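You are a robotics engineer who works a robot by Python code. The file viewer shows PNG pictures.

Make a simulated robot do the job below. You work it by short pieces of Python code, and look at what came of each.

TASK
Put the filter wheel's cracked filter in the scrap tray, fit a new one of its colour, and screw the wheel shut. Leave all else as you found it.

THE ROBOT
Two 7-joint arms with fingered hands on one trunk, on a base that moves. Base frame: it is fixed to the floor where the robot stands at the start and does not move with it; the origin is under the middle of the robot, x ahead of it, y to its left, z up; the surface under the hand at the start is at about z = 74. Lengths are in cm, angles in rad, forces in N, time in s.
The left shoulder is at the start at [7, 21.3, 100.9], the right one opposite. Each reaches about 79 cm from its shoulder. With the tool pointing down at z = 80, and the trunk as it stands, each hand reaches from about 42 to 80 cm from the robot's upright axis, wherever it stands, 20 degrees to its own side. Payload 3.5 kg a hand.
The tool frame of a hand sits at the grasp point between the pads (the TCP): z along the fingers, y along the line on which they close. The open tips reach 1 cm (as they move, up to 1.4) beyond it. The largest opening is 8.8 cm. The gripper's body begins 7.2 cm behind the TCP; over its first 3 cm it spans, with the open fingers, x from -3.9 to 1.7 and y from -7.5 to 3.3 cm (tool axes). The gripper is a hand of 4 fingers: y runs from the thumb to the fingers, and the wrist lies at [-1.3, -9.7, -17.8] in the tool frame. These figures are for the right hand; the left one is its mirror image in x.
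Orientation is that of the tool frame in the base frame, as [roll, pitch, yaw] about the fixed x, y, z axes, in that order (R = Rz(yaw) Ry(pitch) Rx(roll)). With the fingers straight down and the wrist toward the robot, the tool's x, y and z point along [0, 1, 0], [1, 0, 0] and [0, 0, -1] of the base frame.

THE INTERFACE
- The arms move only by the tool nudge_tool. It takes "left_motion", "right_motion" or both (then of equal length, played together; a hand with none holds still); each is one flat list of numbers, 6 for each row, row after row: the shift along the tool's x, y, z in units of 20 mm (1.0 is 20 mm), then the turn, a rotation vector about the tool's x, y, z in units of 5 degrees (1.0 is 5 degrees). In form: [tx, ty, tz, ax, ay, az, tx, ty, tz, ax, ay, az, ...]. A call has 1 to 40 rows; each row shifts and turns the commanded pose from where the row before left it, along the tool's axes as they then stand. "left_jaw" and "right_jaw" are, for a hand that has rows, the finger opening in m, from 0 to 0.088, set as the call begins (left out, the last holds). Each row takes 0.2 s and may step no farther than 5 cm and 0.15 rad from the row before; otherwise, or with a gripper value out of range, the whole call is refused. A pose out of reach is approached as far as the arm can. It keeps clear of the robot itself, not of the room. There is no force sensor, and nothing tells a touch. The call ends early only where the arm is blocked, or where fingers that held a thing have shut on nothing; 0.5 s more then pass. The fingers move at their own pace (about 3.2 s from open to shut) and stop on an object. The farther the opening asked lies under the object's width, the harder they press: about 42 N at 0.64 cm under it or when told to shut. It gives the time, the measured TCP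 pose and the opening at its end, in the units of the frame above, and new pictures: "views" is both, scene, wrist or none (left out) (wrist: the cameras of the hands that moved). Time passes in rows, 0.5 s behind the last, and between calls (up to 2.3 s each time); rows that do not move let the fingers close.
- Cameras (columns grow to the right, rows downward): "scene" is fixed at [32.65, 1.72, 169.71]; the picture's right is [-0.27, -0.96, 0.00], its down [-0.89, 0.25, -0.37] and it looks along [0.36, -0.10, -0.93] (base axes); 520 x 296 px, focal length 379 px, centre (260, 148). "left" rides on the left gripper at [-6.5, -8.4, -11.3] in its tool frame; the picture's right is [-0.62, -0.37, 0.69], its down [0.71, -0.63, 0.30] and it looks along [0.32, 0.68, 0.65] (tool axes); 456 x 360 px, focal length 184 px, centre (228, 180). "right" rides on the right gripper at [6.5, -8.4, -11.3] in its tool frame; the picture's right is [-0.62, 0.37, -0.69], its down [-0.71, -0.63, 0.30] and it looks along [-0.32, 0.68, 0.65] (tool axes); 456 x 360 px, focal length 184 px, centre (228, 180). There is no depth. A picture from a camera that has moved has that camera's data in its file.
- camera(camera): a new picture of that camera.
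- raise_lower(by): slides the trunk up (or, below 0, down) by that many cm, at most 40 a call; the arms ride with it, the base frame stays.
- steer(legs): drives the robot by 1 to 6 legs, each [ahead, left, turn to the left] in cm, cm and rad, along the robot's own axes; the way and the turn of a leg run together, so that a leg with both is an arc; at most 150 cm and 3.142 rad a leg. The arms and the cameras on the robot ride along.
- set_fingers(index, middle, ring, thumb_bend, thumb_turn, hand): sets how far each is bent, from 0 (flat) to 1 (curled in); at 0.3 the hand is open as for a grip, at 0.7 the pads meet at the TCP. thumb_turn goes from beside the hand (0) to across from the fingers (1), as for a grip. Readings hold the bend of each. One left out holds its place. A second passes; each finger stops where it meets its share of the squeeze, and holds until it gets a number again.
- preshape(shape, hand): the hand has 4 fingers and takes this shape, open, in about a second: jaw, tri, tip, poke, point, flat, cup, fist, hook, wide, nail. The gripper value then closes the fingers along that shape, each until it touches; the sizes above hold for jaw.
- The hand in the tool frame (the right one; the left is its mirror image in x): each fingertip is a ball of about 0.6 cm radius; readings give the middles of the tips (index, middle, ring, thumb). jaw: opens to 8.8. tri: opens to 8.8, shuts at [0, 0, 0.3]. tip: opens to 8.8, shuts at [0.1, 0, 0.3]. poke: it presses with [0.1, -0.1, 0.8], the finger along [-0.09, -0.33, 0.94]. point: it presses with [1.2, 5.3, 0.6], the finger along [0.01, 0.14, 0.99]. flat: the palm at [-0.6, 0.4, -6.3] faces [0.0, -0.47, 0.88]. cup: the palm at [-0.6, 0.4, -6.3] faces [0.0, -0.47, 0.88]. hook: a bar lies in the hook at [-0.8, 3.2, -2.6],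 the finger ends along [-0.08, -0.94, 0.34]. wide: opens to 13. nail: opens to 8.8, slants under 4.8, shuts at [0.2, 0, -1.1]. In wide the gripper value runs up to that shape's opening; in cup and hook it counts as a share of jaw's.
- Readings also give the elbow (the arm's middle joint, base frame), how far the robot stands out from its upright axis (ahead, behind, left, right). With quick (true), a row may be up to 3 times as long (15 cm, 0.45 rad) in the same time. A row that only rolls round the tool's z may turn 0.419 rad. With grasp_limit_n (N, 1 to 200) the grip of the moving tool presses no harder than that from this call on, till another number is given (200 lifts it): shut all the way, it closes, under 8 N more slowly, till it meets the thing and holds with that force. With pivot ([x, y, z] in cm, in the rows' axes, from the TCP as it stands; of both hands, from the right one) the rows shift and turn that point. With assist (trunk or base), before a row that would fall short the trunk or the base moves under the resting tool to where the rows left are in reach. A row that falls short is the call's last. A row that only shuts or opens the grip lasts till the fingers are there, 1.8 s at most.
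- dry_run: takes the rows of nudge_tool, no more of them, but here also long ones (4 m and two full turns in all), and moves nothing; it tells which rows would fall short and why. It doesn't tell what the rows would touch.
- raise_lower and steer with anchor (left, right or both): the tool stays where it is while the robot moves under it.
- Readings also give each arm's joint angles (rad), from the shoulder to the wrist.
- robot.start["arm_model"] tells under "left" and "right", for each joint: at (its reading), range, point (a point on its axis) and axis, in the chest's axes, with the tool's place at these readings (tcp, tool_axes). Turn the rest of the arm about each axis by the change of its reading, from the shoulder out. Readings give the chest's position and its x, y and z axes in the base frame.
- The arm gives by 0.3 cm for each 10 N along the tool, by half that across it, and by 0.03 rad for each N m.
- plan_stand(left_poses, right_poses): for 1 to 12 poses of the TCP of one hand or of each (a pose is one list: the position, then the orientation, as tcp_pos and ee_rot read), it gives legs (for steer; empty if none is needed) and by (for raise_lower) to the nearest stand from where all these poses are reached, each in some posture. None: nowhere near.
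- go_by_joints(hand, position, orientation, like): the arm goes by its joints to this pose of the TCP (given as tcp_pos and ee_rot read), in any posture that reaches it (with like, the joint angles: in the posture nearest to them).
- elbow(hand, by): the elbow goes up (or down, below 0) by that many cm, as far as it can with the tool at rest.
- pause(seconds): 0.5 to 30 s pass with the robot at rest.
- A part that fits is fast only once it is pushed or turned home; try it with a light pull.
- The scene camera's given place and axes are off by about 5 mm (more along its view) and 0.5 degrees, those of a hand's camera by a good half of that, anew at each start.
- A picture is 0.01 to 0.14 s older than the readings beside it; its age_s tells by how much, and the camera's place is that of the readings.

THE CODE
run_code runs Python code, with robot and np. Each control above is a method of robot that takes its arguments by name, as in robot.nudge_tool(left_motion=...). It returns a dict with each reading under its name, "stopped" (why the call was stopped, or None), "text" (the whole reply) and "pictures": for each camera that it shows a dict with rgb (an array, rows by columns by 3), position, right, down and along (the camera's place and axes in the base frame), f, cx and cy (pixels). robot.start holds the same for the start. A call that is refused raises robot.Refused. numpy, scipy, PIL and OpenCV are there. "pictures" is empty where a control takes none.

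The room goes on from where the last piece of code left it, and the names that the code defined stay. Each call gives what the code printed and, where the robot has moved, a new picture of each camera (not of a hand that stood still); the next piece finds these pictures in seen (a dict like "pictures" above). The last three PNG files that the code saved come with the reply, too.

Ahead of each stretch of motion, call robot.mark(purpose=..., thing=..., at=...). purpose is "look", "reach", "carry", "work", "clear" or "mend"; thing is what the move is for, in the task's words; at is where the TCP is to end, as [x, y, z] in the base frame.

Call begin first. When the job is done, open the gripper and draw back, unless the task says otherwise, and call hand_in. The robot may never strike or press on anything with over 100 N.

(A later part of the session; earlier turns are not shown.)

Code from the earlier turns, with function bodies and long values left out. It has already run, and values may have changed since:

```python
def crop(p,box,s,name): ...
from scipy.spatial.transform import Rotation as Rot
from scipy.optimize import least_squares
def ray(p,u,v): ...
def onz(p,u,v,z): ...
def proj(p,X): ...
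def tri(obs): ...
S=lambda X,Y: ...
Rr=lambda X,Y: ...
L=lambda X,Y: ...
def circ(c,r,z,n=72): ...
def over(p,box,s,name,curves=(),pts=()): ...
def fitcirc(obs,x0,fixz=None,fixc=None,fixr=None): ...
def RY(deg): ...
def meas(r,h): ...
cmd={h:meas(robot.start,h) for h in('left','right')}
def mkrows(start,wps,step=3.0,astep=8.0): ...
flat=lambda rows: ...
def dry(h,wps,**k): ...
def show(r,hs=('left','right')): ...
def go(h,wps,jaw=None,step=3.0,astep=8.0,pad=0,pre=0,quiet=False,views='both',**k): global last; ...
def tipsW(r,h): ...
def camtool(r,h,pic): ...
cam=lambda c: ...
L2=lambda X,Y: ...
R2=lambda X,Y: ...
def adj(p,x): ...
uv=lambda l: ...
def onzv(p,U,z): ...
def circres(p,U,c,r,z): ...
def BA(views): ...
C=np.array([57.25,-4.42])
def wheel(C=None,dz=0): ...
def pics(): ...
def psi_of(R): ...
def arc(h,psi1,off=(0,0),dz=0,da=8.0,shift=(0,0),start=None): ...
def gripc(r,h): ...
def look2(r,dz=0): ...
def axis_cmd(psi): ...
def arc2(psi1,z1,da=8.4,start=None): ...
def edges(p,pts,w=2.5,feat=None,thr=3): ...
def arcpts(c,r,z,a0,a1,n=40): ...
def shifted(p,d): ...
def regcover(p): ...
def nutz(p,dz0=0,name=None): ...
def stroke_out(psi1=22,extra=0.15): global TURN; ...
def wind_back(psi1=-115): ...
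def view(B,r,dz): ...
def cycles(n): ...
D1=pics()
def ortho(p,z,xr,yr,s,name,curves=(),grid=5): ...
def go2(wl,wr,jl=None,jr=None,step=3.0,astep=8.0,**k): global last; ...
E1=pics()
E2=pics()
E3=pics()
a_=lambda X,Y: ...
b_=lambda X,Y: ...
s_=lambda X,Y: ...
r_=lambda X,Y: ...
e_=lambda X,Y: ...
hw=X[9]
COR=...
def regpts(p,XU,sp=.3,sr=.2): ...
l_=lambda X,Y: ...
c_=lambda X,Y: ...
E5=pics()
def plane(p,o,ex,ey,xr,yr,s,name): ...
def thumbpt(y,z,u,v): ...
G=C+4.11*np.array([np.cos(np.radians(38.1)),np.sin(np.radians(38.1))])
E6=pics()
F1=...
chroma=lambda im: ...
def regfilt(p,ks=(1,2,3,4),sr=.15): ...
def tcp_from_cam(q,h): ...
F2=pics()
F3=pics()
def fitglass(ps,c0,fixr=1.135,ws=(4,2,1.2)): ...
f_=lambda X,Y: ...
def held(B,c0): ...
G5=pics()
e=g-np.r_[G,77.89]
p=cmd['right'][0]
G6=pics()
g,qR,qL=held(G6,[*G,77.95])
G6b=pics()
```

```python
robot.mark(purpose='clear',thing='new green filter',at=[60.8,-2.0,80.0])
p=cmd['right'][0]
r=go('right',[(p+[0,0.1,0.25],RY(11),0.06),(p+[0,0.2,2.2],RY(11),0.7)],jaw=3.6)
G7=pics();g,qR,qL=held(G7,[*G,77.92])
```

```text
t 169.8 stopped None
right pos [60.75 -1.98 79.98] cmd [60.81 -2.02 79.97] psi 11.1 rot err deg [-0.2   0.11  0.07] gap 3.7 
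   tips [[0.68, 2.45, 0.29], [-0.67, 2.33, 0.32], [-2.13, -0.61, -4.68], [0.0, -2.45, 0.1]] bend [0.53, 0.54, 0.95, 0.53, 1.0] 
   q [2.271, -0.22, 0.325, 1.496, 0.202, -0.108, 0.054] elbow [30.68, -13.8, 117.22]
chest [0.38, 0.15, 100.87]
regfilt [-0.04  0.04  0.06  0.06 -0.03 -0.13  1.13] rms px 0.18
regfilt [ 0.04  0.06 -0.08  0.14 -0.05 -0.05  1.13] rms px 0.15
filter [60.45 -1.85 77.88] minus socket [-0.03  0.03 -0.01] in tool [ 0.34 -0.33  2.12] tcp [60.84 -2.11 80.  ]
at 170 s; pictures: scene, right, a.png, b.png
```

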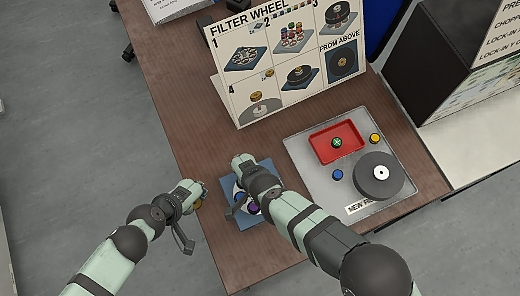

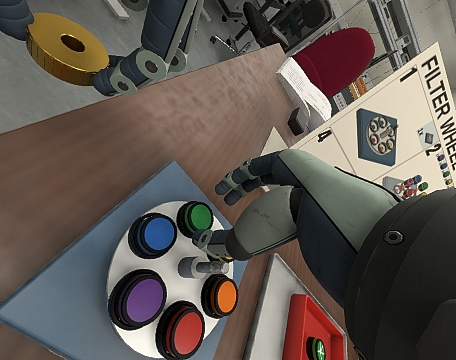

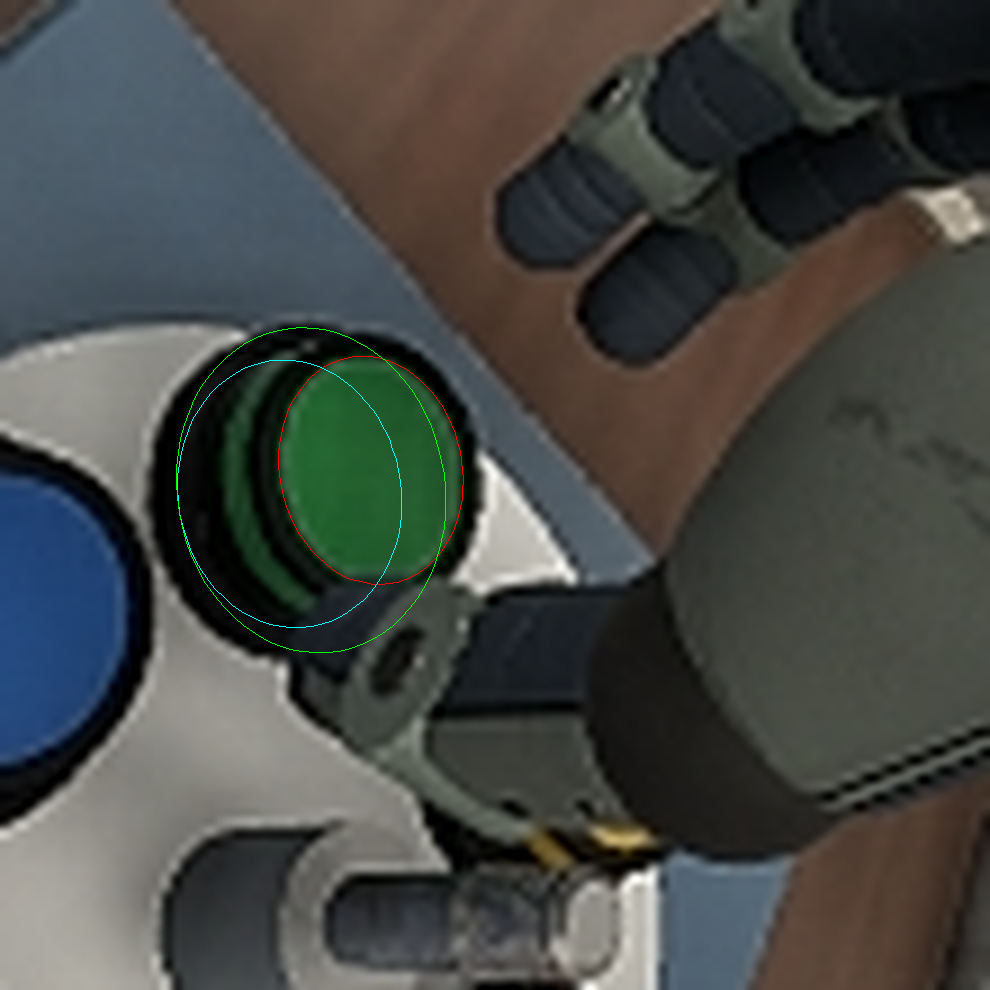

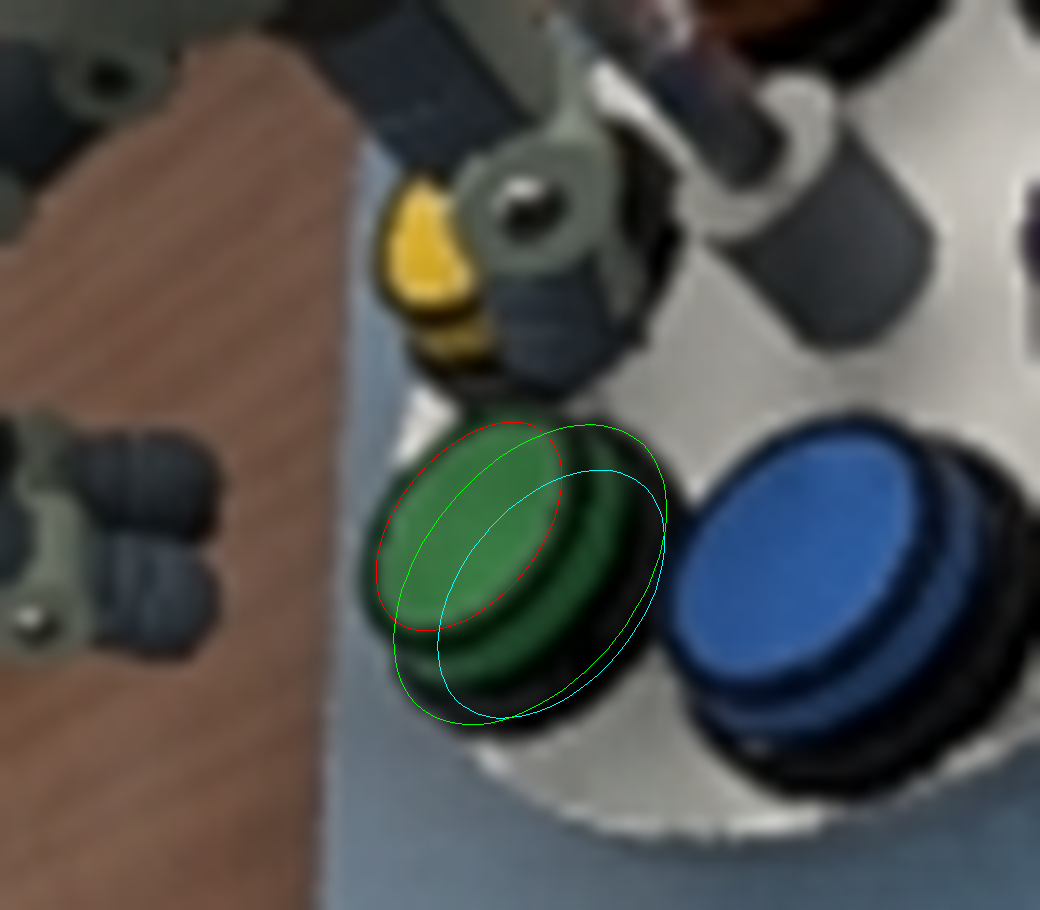

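```python
def circ3(c,n,r,k=120,a0=0,a1=360):
    n=np.array(n,float);n/=np.linalg.norm(n);e1=np.cross([0,1,0],n);e1/=np.linalg.norm(e1);e2=np.cross(n,e1);a=np.radians(np.linspace(a0,a1,k+1))
    return np.array(c)+r*(np.outer(np.cos(a),e1)+np.outer(np.sin(a),e2))
def res3(p,U,c,n,r):
    if len(U)==0:return np.zeros(0)
    def g(U):
        d=np.array(p['along'])+np.outer((U[:,0]-p['cx'])/p['f'],p['right'])+np.outer((U[:,1]-p['cy'])/p['f'],p['down']);o=np.array(p['position'])
        return np.linalg.norm(o+d*(((c-o)@n)/(d@n))[:,None]-c,axis=1)-r
    e=g(U);return e/np.hypot((g(U+[.1,0])-e)/.1,(g(U+[0,.1])-e)/.1)
nrm=lambda x:np.array([x[3],x[4],1])/np.linalg.norm([x[3],x[4],1])
def fitbody(ps,x0,rings,ws=(4,2,1.2,1.0),st=0.2):
    """x: top centre + tilt; rings: (dz,r,'all'|'near',feat)"""
    x=np.array(x0,float)
    for w in ws:
        Es=[]
        for p in ps:
            v=p['position']-x[:3];az=np.degrees(np.arctan2(v[1],v[0]))
            for dz,r_,mode,feat in rings:
                a=(0,360) if mode=='all' else (az-50,az+50)
                Es.append((p,dz,r_,edges(p,circ3(x[:3]+dz*nrm(x),nrm(x),r_,int((a[1]-a[0])/360*(40+r_*20)),*a),w,feat=feat)))
        rr=least_squares(lambda y:np.concatenate([res3(p,E,y[:3]+dz*nrm(y),nrm(y),r_) for p,dz,r_,E in Es]+[y[3:]/st*.3]),x,loss='cauchy',f_scale=.3);x=rr.x
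    return x
COVR=[(0,6.3,'all',None),(1.47,1.93,'all',None),(-3.04,6.3,'near',None)]
def bodycv(x,rings): return [circ3(x[:3]+dz*nrm(x),nrm(x),r_) for dz,r_,_,_ in rings]
def intool(x,q,h):
    pt,Rt=tcp_from_cam(q,h);return (Rt.T@(x[:3]-pt)).round(2),np.degrees(Rt.T@nrm(x))[:2].round(1)
for n,B,x0 in[('E2',E2,[*C,78.67,0,0]),('E3',E3,[*C,85.9,0,0]),('E5',E5,[53,-36.2,77.4,0,0]),('E6',E6,[53,-36.2,77.4,0,0])]:
    x=fitbody([B['right']],x0,COVR);print(n,x.round(3),intool(x,B['right'],'right'))
robot.mark(purpose='reach',thing='filter wheel cover',at=[53.1,-36.2,78.8])
p=cmd['right'][0]
r=go('right',[(p+[0.4,0.6,2.0],RY(11),1.1),(p+[0.3,0.3,4.2],RY(11),2.3),([54,-33,84],RY(15),3.3),([53.1,-36.2,82.2],RY(15),2),([53.1,-36.2,80.6],RY(15),0.9)],jaw=5.3)
H1=pics();x=fitbody([H1['right']],[53,-36.2,77.4,0,0],COVR);print(x.round(3),intool(x,H1['right'],'right'))
over(H1['right'],(90,130,290,330),5,'a.png',bodycv(x,COVR))
crop(H1['left'],(240,55,345,160),10,'b.png')
crop(H1['scene'],(210,100,420,235),5,'c.png')
```

```text
E2 [ 5.7209e+01 -4.6080e+00  7.8936e+01 -1.0000e-03 -1.0000e-03] (array([ 0.1 , -0.16,  1.43]), array([-0.3, -0. ]))
E3 [ 5.6899e+01 -4.4700e+00  8.6018e+01  3.0000e-03  4.0000e-03] (array([ 0.16, -0.15,  1.45]), array([-0.2,  0.3]))
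E5 [ 5.2833e+01 -3.6422e+01  7.7302e+01 -8.0000e-03  0.0000e+00] (array([ 0.04, -0.22,  1.44]), array([ 0. , -0.2]))
E6 [ 5.2907e+01 -3.6259e+01  7.7496e+01 -9.0000e-03 -3.0000e-03] (array([ 0.12, -0.09,  4.26]), array([ 0. , -0.5]))
t 174.1 stopped None
right pos [ 53.12 -36.14  80.66] cmd [ 53.1 -36.2  80.6] psi 15.1 rot err deg [ 0.19 -0.04  0.08] gap 5.2 
   tips [[0.71, 3.23, 0.22], [-0.68, 3.26, 0.23], [-2.13, -0.61, -4.68], [0.03, -3.3, 0.17]] bend [0.46, 0.46, 0.95, 0.47, 0.99] 
   q [2.532, 0.527, -0.255, 1.792, -0.218, -0.148, -0.764] elbow [23.97, -36.67, 120.06]
chest [0.39, -0.05, 100.93]
[ 5.2927e+01 -3.6204e+01  7.7372e+01 -6.0000e-03  1.0000e-03] (array([ 0.05, -0.22,  3.43]), array([ 0.3, -0.1]))
at 174 s; pictures: scene, right, a.png, b.png, c.png
```

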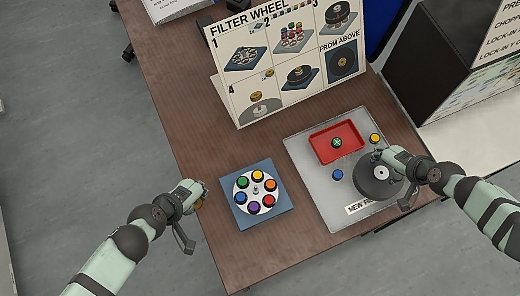

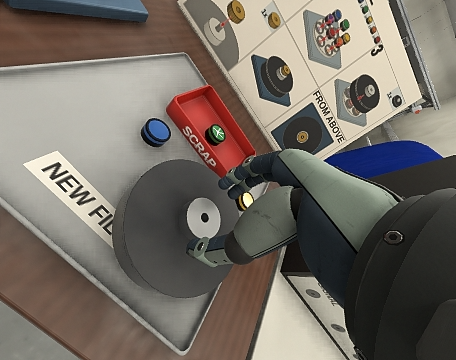

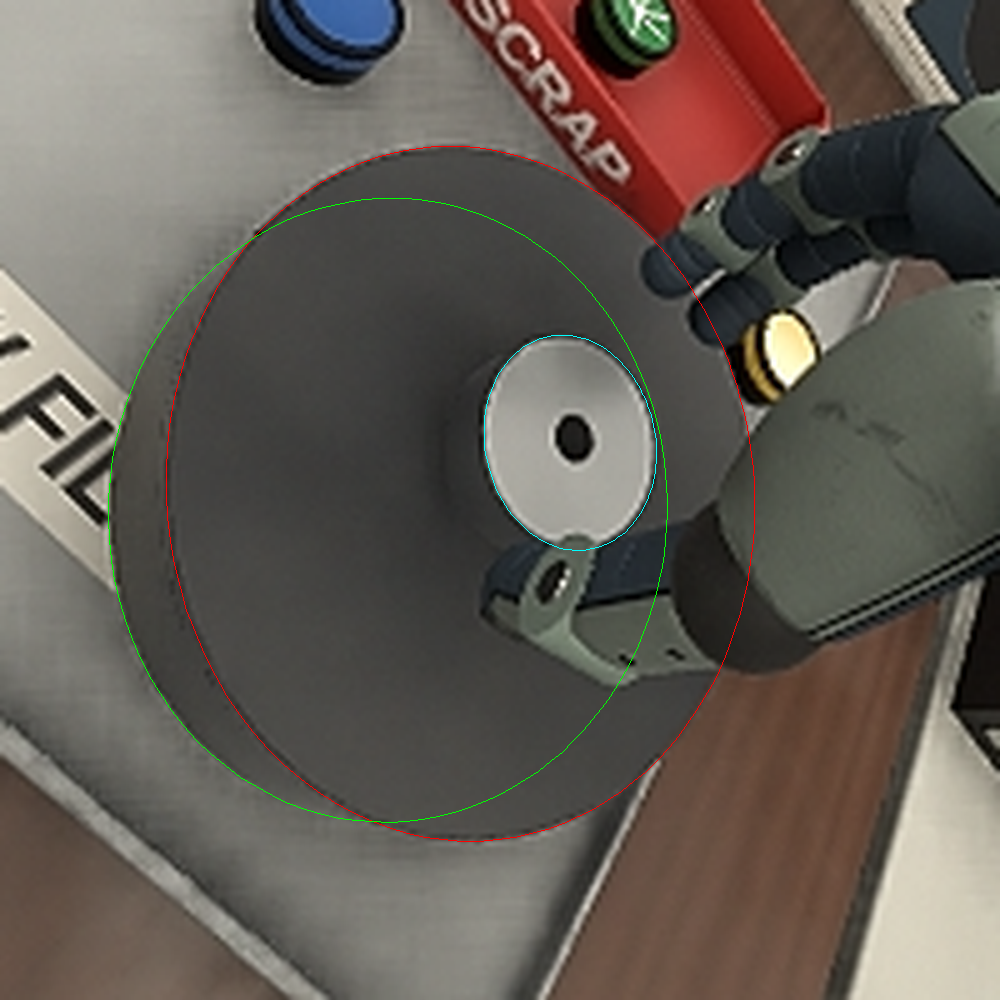

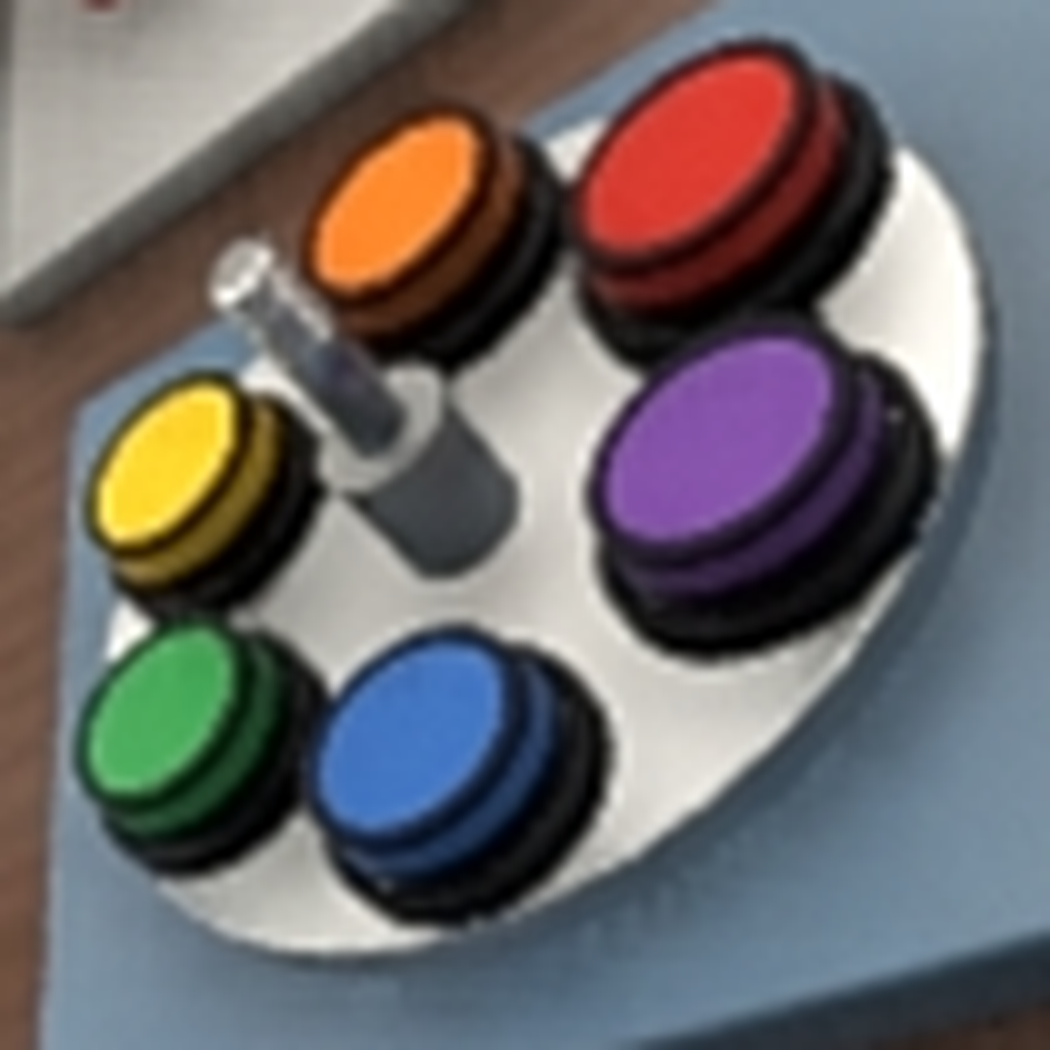

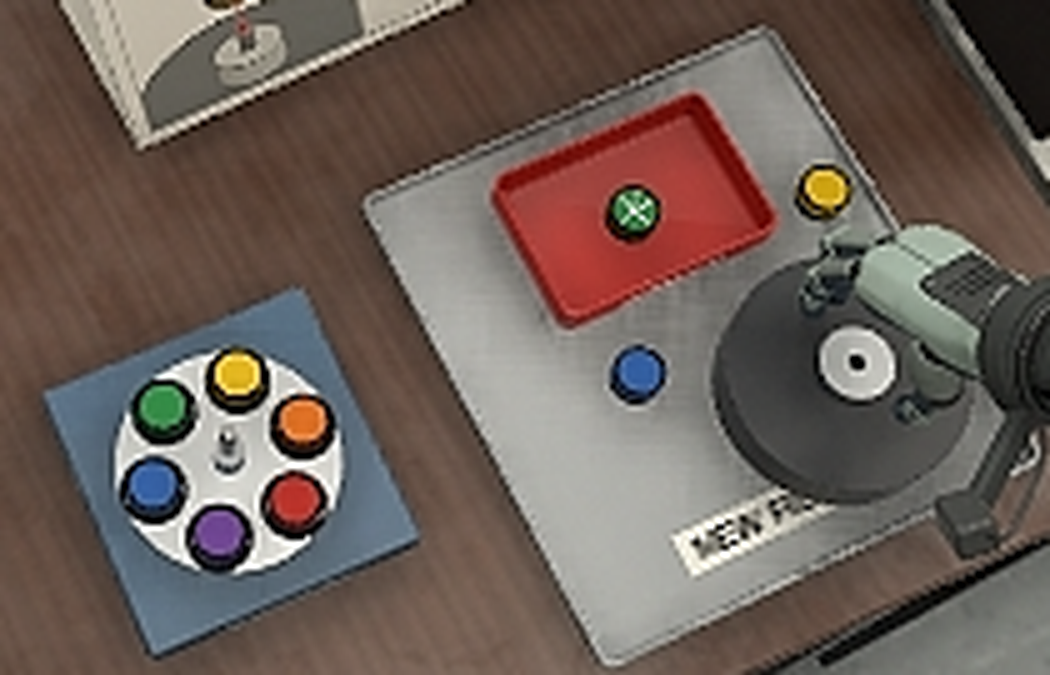

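```python
r=go('right',[([53.06,-36.25,78.62],RY(15),0.7)],quiet=True,views='none')
r=go('right',[],jaw=0,pad=1,grasp_limit_n=18);print(gripc(r,'right'))
H2=pics();x=fitbody([H2['right']],[53,-36.2,77.4,0,0],COVR);it=intool(x,H2['right'],'right');print(it)
if 2.5<r['right_finger_gap']<3.6 and np.abs(it[1]).max()<2:
    robot.mark(purpose='carry',thing='filter wheel cover',at=[57.2,-4.45,80.1])
    r=go('right',[([53.06,-36.25,81.0],RY(15),0.8),([53.6,-33,84.8],RY(18),2.5),([55.3,-20,87.3],RY(31),3),([57.0,-6,87.35],RY(44),2.8),([57.12,-4.54,86.5],RY(45),1.0),([57.12,-4.54,83.75],RY(45),0.7)])
    H3=pics()
    crop(H3['right'],(60,120,300,360),4.5,'a.png');crop(H3['left'],(170,0,390,190),5,'b.png')
```

```text
t 176.8 stopped None
right pos [ 53.   -36.36  78.67] cmd [ 53.06 -36.25  78.62] psi 15.1 rot err deg [ 0.3  -0.01  0.08] gap 3.11 
   tips [[0.72, 2.12, 0.36], [-0.81, 2.07, 0.26], [-2.17, -0.58, -5.14], [0.03, -2.21, 0.23]] bend [0.56, 0.57, 0.98, 0.56, 1.0] 
   q [2.478, 0.545, -0.248, 1.785, -0.234, -0.11, -0.785] elbow [24.37, -37.1, 118.66]
chest [0.39, -0.06, 100.93]
(array([0.02, 0.01]), 2.22)
(array([ 0.17, -0.18,  1.41]), array([ 0.2, -0.4]))
t 182.4 stopped None
right pos [57.02 -4.62 83.81] cmd [57.12 -4.54 83.75] psi 45.2 rot err deg [-0.19  0.02  0.16] gap 2.81 
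   tips [[0.63, 2.13, 0.3], [-0.65, 1.96, 0.3], [-2.06, -0.46, -5.48], [0.13, -2.22, 0.18]] bend [0.56, 0.57, 1.0, 0.56, 1.0] 
   q [2.379, 0.007, 0.239, 1.628, -0.215, -0.232, -0.56] elbow [29.58, -20.6, 120.43]
chest [0.36, -0.0, 100.84]
at 182 s; pictures: scene, right, a.png, b.png
```

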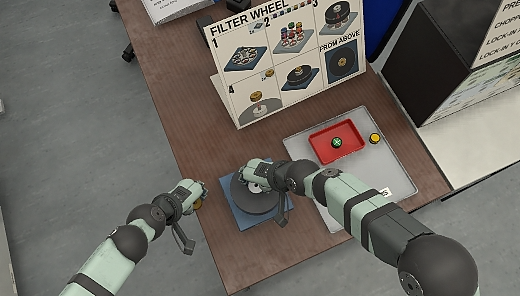

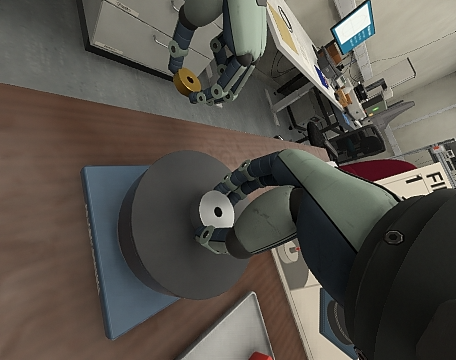

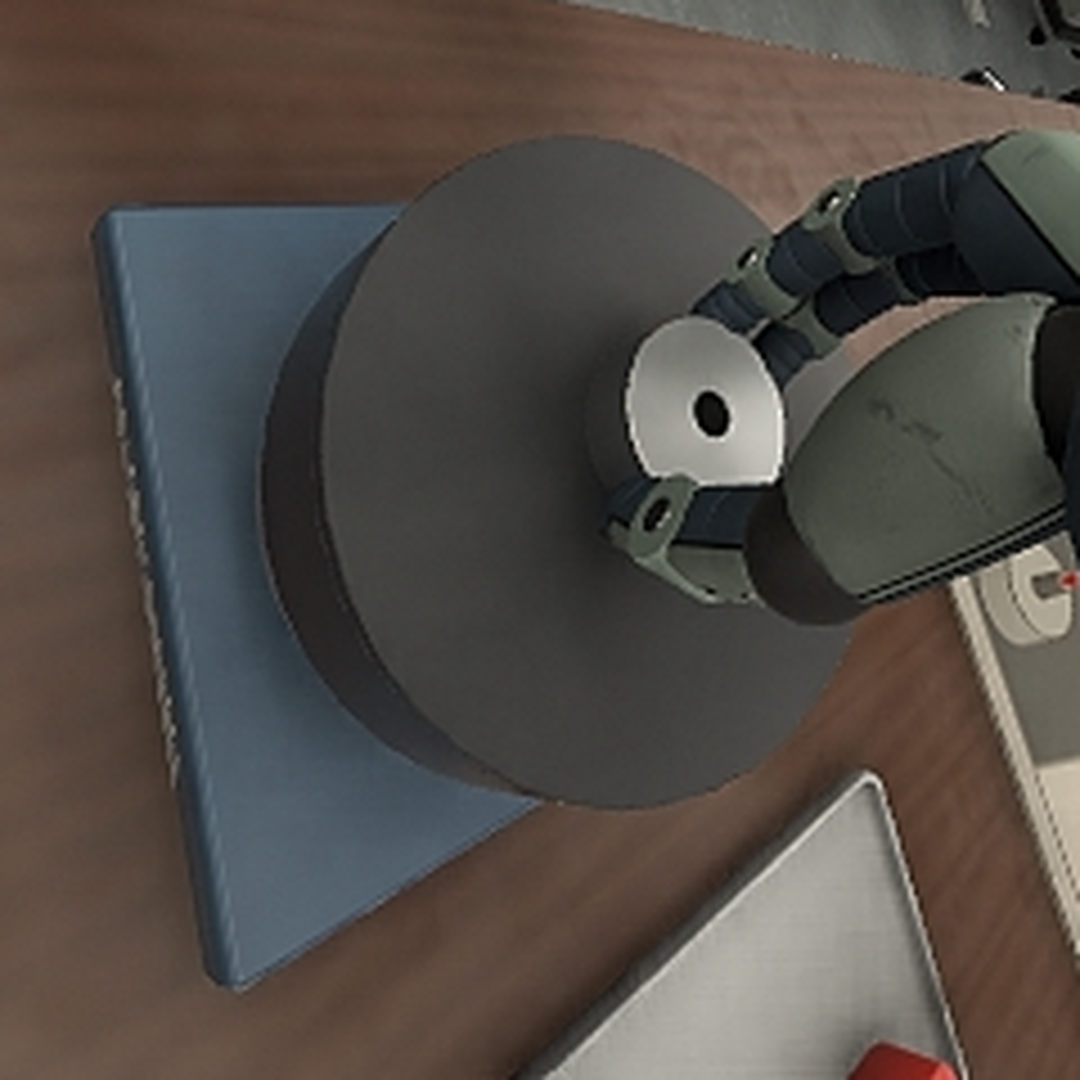

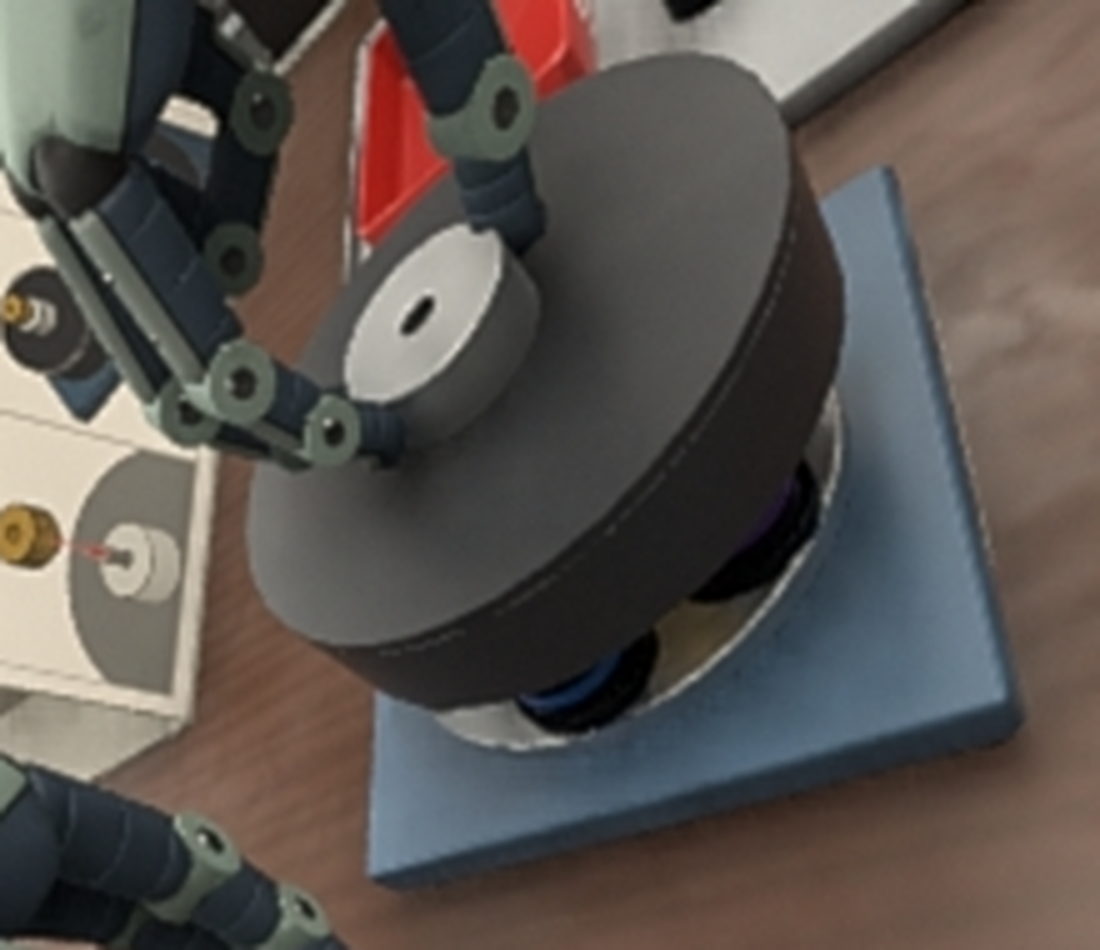

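```python
blue=lambda im:(im[...,2]-im[...,0])
def plate_edges(q,w):
    out=[];im=np.asarray(q['rgb']).astype(float)
    for i in range(4):
        a,b=COR[i].copy(),COR[(i+1)%4].copy();m=(a+b)[:2]/2-C;m/=np.linalg.norm(m)
        z=74.25 if (q['position'][:2]-C)@m>hw+1 else 75.44
        a[2]=b[2]=z;pts=a+np.linspace(.06,.94,50)[:,None]*(b-a)
        ui=proj(q,np.c_[pts[:,:2]-m*.6,np.full(50,75.44)]).astype(int);uo=proj(q,pts+np.r_[m*.6,0]).astype(int)
        ok=[k for k in range(50) if 0<=min(ui[k].min(),uo[k].min()) and max(ui[k,1],uo[k,1])<im.shape[0] and max(ui[k,0],uo[k,0])<im.shape[1] and blue(im[ui[k,1],ui[k,0]])>12 and blue(im[uo[k,1],uo[k,0]])<-10]
        if len(ok)>4: out.append((i,m,z,edges(q,pts[ok],w,feat=blue,thr=2)))
    return out
def lineres(q,E,m,z,d):
    g=lambda U:(onzv(q,U,z)[:,:2]-C)@m-d
    e=g(E);return e/np.hypot((g(E+[.1,0])-e)/.1,(g(E+[0,.1])-e)/.1)
def plate_model(q): return {i:np.median((onzv(q,E,z)[:,:2]-C)@m) for i,m,z,E in plate_edges(q,3) if len(E)>3}
def regplate(p,mod=None):
    x=np.zeros(6)
    for w in(3.5,2):
        Es=[e for e in plate_edges(adj(p,x),w) if len(e[3])>3 and (mod is None or e[0] in mod)]
        rr=least_squares(lambda y:np.concatenate([lineres(adj(p,y),E,m,z,hw if mod is None else mod[i])/.6 for i,m,z,E in Es]+[y[:3]/.2,y[3:]/.15]),x,loss='soft_l1');x=rr.x
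    print('regplate',x.round(2),[(e[0],len(e[3])) for e in Es],round(float(np.sqrt(np.mean(rr.fun[:-6]**2))*.6),2));return adj(p,x)
MR=plate_model(regcover(E1['right'])[0]);ML=plate_model(regcover(E1['left'])[0]);print(MR,ML,plate_model(regfilt(H1['left'])))
def covpos(B,z0):
    qR=regplate(B['right'],MR);qL=regplate(B['left'],ML)
    for n,ps in(('R',[qR]),('L',[qL]),('both',[qR,qL])):
        x=fitbody(ps,[*C,z0,0,0],COVR);print(' ',n,(x[:3]-np.r_[C,78.67]).round(2),np.degrees(x[3:]).round(1))
    print('  in tool',intool(x,qR,'right'))
    over(qR,(90,130,290,330),5,'a.png',bodycv(x,COVR));over(qL,(190,0,390,190),5,'b.png',bodycv(x,COVR));return x
covpos(E1,78.67);covpos(E2,78.67);x=covpos(H3,82.4)
```

```text
regfilt [-0.02  0.14 -0.13  0.11 -0.09 -0.1   1.14] rms px 0.13
{0: np.float64(7.368567393987968), 1: np.float64(7.289778894301618), 2: np.float64(7.329913478567793)} {0: np.float64(7.522535052778144), 1: np.float64(7.3957954581767265), 2: np.float64(7.232337733107264), 3: np.float64(7.3281564358675855)} {0: np.float64(7.539317068670023), 1: np.float64(7.4318606087704735), 2: np.float64(7.355838710047529), 3: np.float64(7.3917213810926645)}
regplate [-0.12 -0.03  0.2   0.13 -0.06 -0.14] [(0, 22), (1, 48), (2, 22)] 0.33
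regplate [-0.03  0.02  0.15 -0.05 -0.04 -0.05] [(0, 48), (1, 50), (2, 5), (3, 16)] 0.15
  R [-0.02  0.01 -0.  ] [ 0. -0.]
  L [ 0.   -0.01 -0.02] [-0.1  0. ]
  both [-0.02  0.01 -0.01] [-0.  -0.1]
  in tool (array([ 0.2 , -0.37,  3.51]), array([-0.3,  0. ]))
regplate [-0.24 -0.05  0.13  0.14 -0.08 -0.21] [(0, 19), (1, 43), (2, 19)] 0.36
regplate [-0.03  0.02  0.17 -0.05 -0.03 -0.04] [(0, 49), (1, 50), (3, 17)] 0.13
  R [-0.12 -0.04  0.01] [-0.  -0.1]
  L [-0.06 -0.07 -0.05] [-0.1 -0.1]
  both [-0.11 -0.04 -0.02] [-0.1 -0.3]
  in tool (array([ 0.07, -0.15,  1.47]), array([-0.4, -0.3]))
regplate [-0.16 -0.19  0.11  0.39 -0.08 -1.13] [(0, 17), (1, 50), (2, 18)] 0.55
regplate [ 0.03  0.04 -0.    0.02 -0.02  0.04] [(0, 49), (1, 50), (3, 18)] 0.13
  R [-0.39  0.1   3.55] [-1.   1.4]
  L [-0.32 -0.08  3.53] [-0.6  1.3]
  both [-0.4   0.05  3.62] [-0.5  0.8]
  in tool (array([ 0.15, -0.23,  1.4 ]), array([0.2, 0.1]))
at 182 s; pictures: a.png, b.png
```

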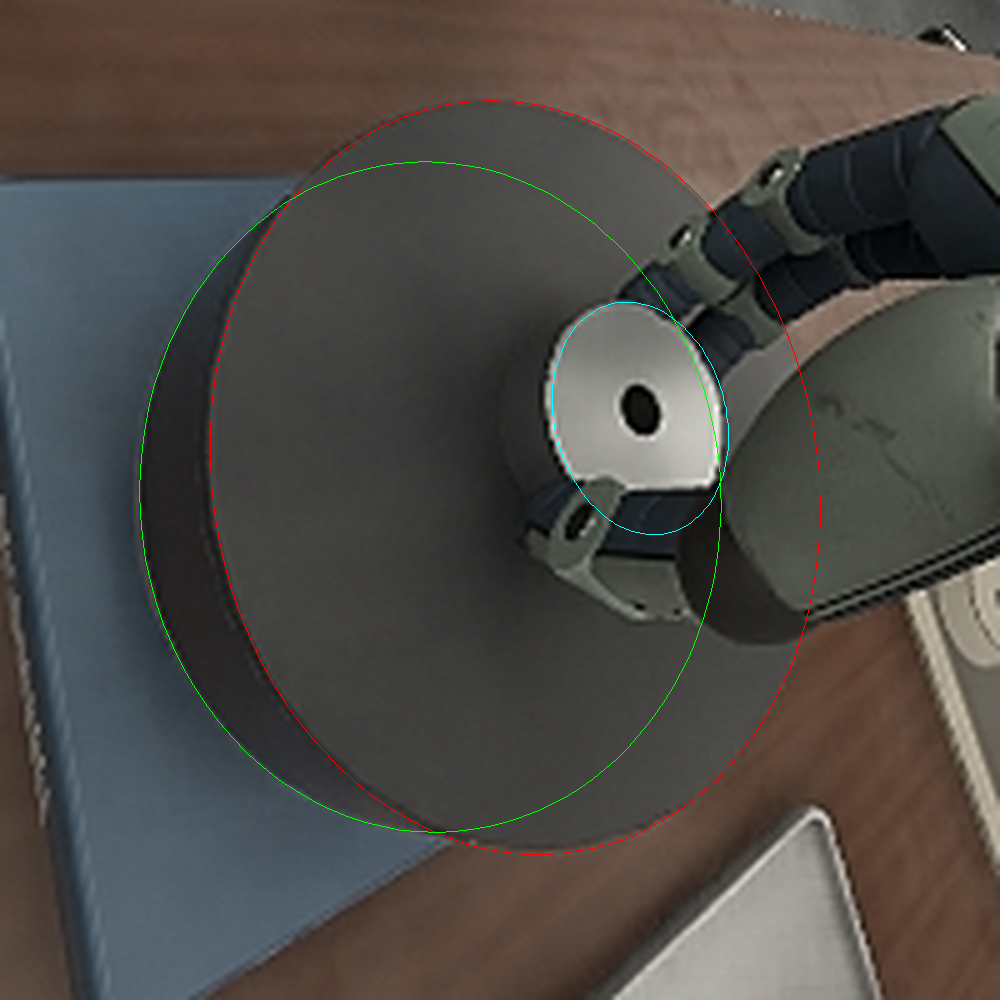

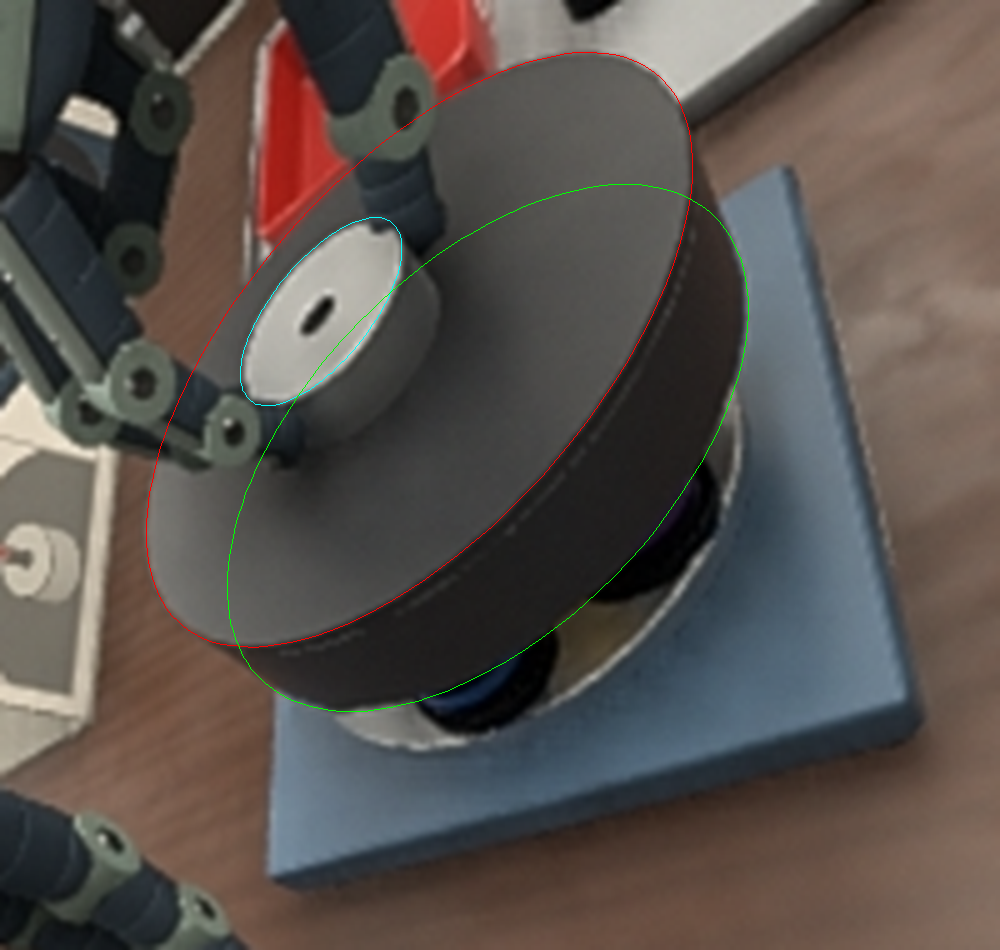

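```python
dS=regcover(D1['scene'])[1];print(dS,regcover(E1['scene'])[1])
def covpos2(B,z0):
    qS=shifted(B['scene'],dS);qL=regplate(B['left'],ML)
    x=np.array([*C,z0,0,0.])
    xl=fitbody([qL],x,COVR,st=0.001);print(' L',(xl[:3]-np.r_[C,78.67]).round(2))
    x=fitbody([qL,qS],xl,COVR[:2],st=0.001,ws=(1.5,1,.8));print(' L+S',(x[:3]-np.r_[C,78.67]).round(2),np.degrees(x[3:]).round(1))
    E=edges(qS,circ(x,6.3,x[2],160),1.0)
    s=least_squares(lambda y:circres(qS,E,y,6.3,x[2]),x[:2],loss='cauchy',f_scale=.2).x;print(' S',(s-C).round(2))
    xr=fitbody([B['right']],x,COVR);print(' in tool',intool(xr,B['right'],'right'),'R raw',(xr[:3]-np.r_[C,78.67]).round(2))
    over(qS,(215,145,305,235),11,'a.png',bodycv(x,COVR[:2]));over(qL,(190,0,390,190),5,'b.png',bodycv(x,COVR));return x,s
covpos2(E1,78.67);covpos2(E2,78.67);x,s=covpos2(H3,82.3)
```

```text
[ 0.10720145 -0.02443156 -0.36086392] [ 1.19473007 -0.18134043 -3.03070723]
regplate [-0.03  0.02  0.15 -0.05 -0.04 -0.05] [(0, 48), (1, 50), (2, 5), (3, 16)] 0.15
 L [ 0.   -0.01 -0.02]
 L+S [ 0.   -0.01 -0.02] [-0.  0.]
 S [-0.    0.03]
 in tool (array([ 0.21, -0.37,  3.51]), array([-0.3,  0.1])) R raw [-0.07 -0.12  0.2 ]
regplate [-0.03  0.02  0.17 -0.05 -0.03 -0.04] [(0, 49), (1, 50), (3, 17)] 0.13
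 L [-0.05 -0.08 -0.07]
 L+S [-0.06 -0.06 -0.05] [-0.  -0.1]
 S [-0.06 -0.01]
 in tool (array([ 0.1 , -0.16,  1.43]), array([-0.3, -0. ])) R raw [-0.04 -0.19  0.27]
regplate [ 0.03  0.04 -0.    0.02 -0.02  0.04] [(0, 49), (1, 50), (3, 18)] 0.13
 L [-0.33 -0.08  3.53]
 L+S [-0.33 -0.09  3.53] [-0.6  1.3]
 S [-0.37 -0.08]
 in tool (array([ 0.18, -0.18,  1.46]), array([1.1, 0.2])) R raw [-0.37 -0.21  3.64]
at 182 s; pictures: a.png, b.png
```

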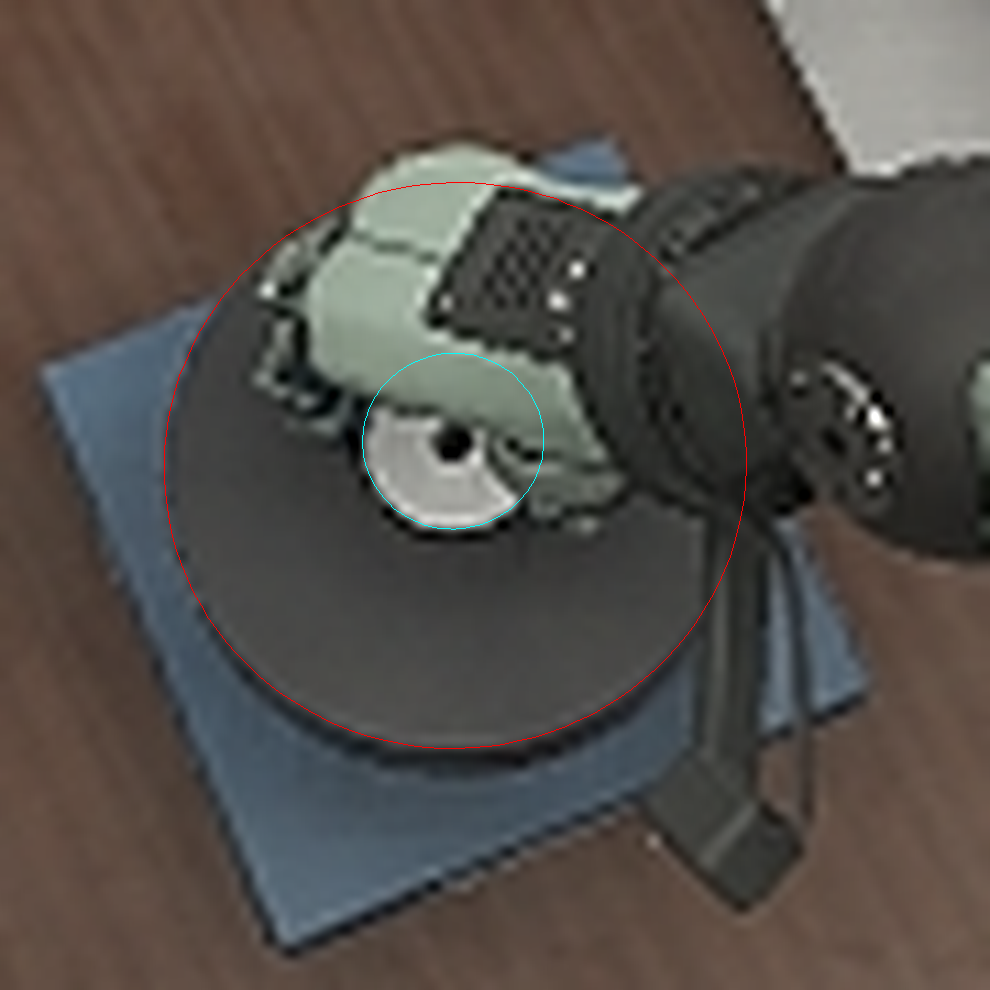

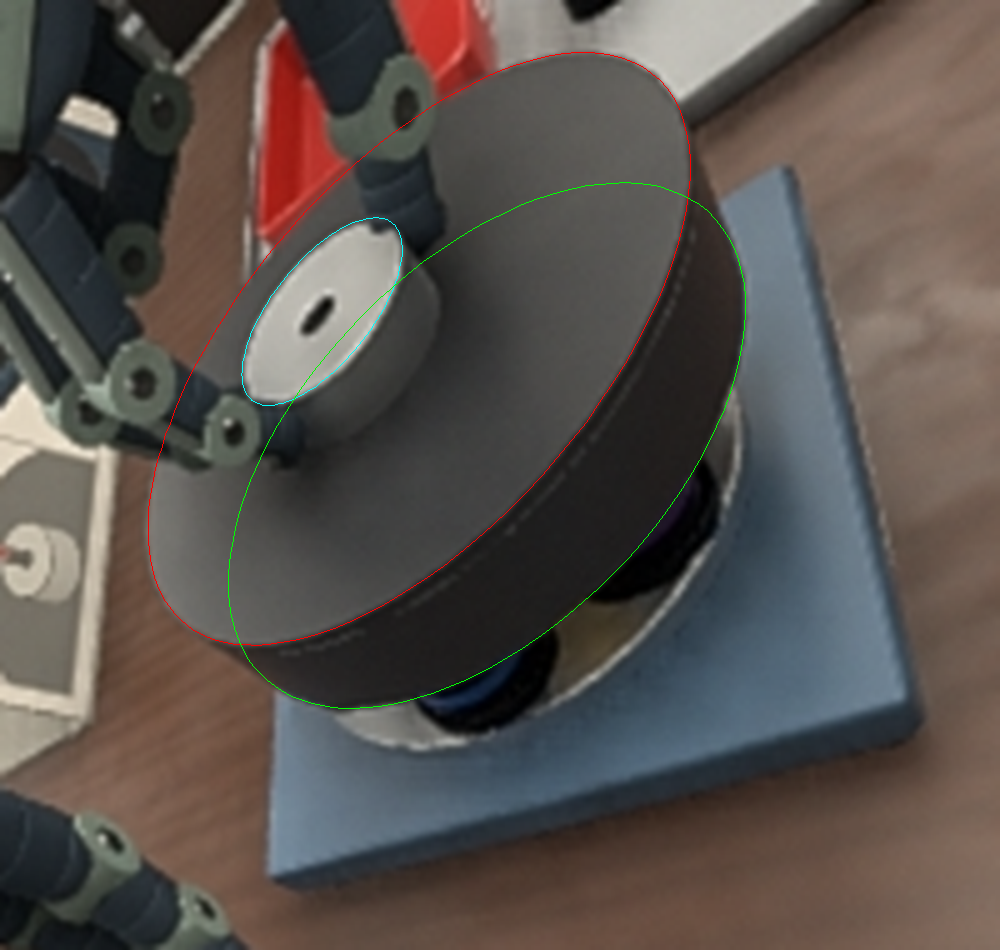

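```python
RC=Rot.from_rotvec(np.radians([1.2,0.6,0])).as_matrix()@RY(45)
p=cmd['right'][0]
r=go('right',[(p+[0.35,0.06,-0.2],RC,0.2)])
H4=pics();x,s=covpos2(H4,82.0)
```

```text
t 183.3 stopped None
right pos [57.32 -4.64 83.51] cmd [57.47 -4.48 83.55] psi 45.2 rot err deg [ 0.08 -0.02  0.21] gap 2.81 
   tips [[0.63, 2.13, 0.3], [-0.65, 1.96, 0.3], [-2.06, -0.46, -5.48], [0.13, -2.22, 0.18]] bend [0.56, 0.57, 1.0, 0.56, 1.0] 
   q [2.354, 0.024, 0.239, 1.602, -0.23, -0.246, -0.56] elbow [29.68, -21.36, 119.97]
chest [0.37, -0.01, 100.84]
regplate [ 0.02  0.03 -0.02 -0.   -0.02  0.01] [(0, 50), (1, 50), (3, 17)] 0.12
 L [ 0.04 -0.12  3.34]
 L+S [ 0.03 -0.11  3.34] [-0.1  0.1]
 S [-0.   -0.11]
 in tool (array([ 0.18, -0.19,  1.46]), array([1.1, 0.2])) R raw [-0.09 -0.28  3.47]
at 183 s; pictures: scene, right, a.png, b.png
```

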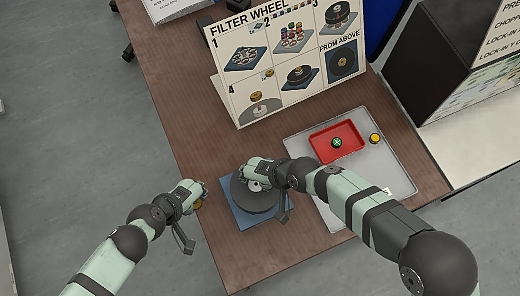

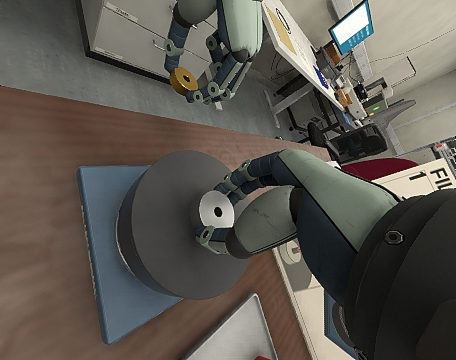

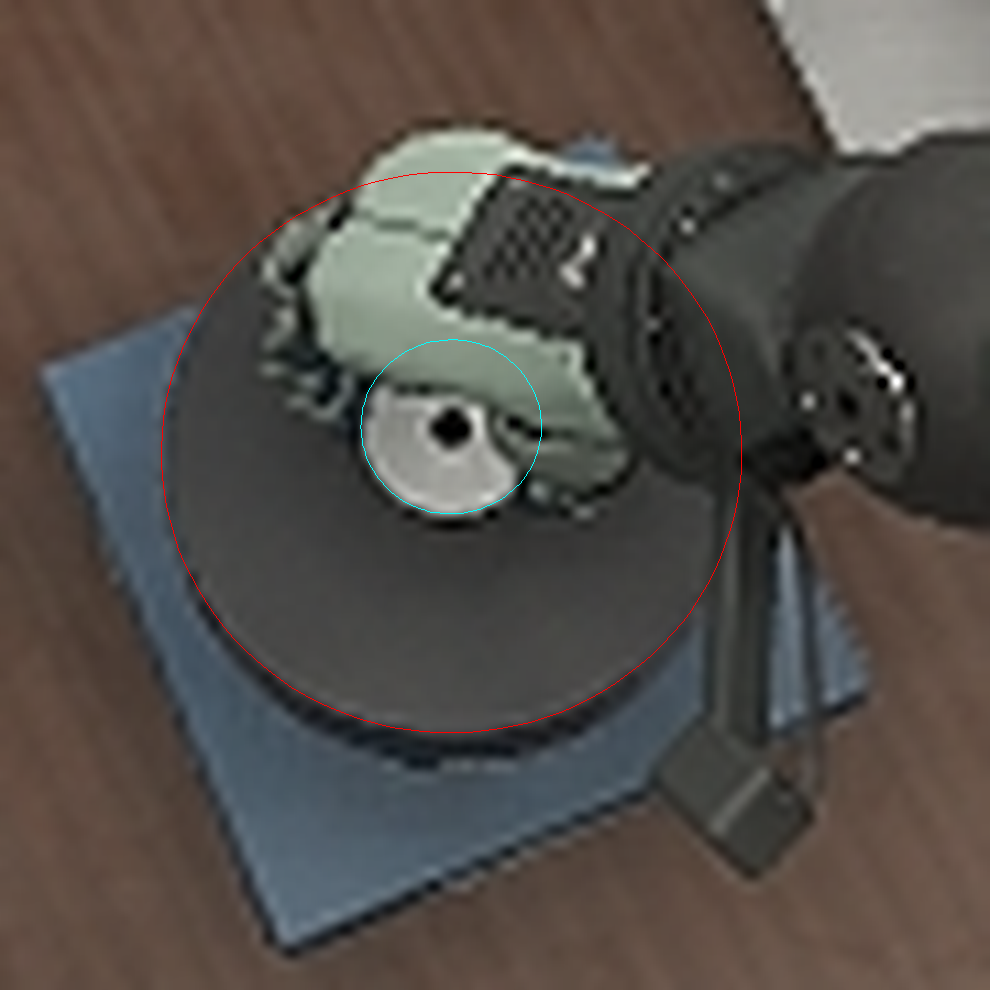

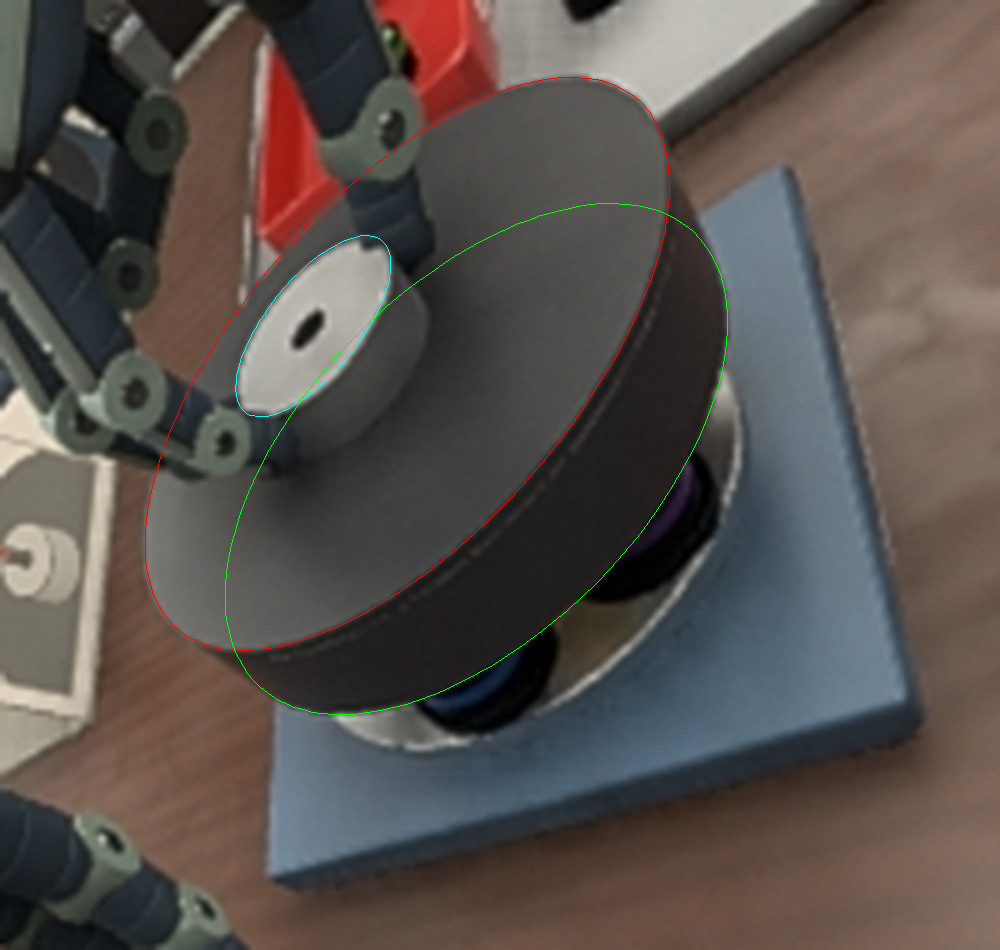

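```python
p=cmd['right'][0]
r=go('right',[(p+[-0.03,0.12,-0.1],RC,0.1),(p+[-0.03,0.12,-0.85],RC,0.15)])
H5=pics();x,s=covpos2(H5,81.2)
```

```text
t 185.0 stopped None
right pos [57.3  -4.51 82.78] cmd [57.44 -4.36 82.7 ] psi 45.2 rot err deg [-0.12  0.11  0.22] gap 2.81 
   tips [[0.63, 2.13, 0.3], [-0.65, 1.96, 0.3], [-2.06, -0.46, -5.48], [-0.07, -2.18, 0.21]] bend [0.56, 0.57, 1.0, 0.56, 1.0] 
   q [2.337, 0.017, 0.239, 1.604, -0.229, -0.227, -0.564] elbow [30.33, -21.31, 119.38]
chest [0.37, -0.01, 100.84]
regplate [ 0.03  0.04 -0.01 -0.01 -0.04  0.  ] [(0, 50), (1, 50), (3, 16)] 0.14
 L [-0.02  0.05  2.49]
 L+S [-0.02  0.05  2.49] [-0.4  0.5]
 S [-0.06  0.06]
 in tool (array([ 0.15, -0.19,  1.46]), array([1.7, 0.2])) R raw [-0.08 -0.01  2.66]
at 185 s; pictures: scene, right, a.png, b.png
```

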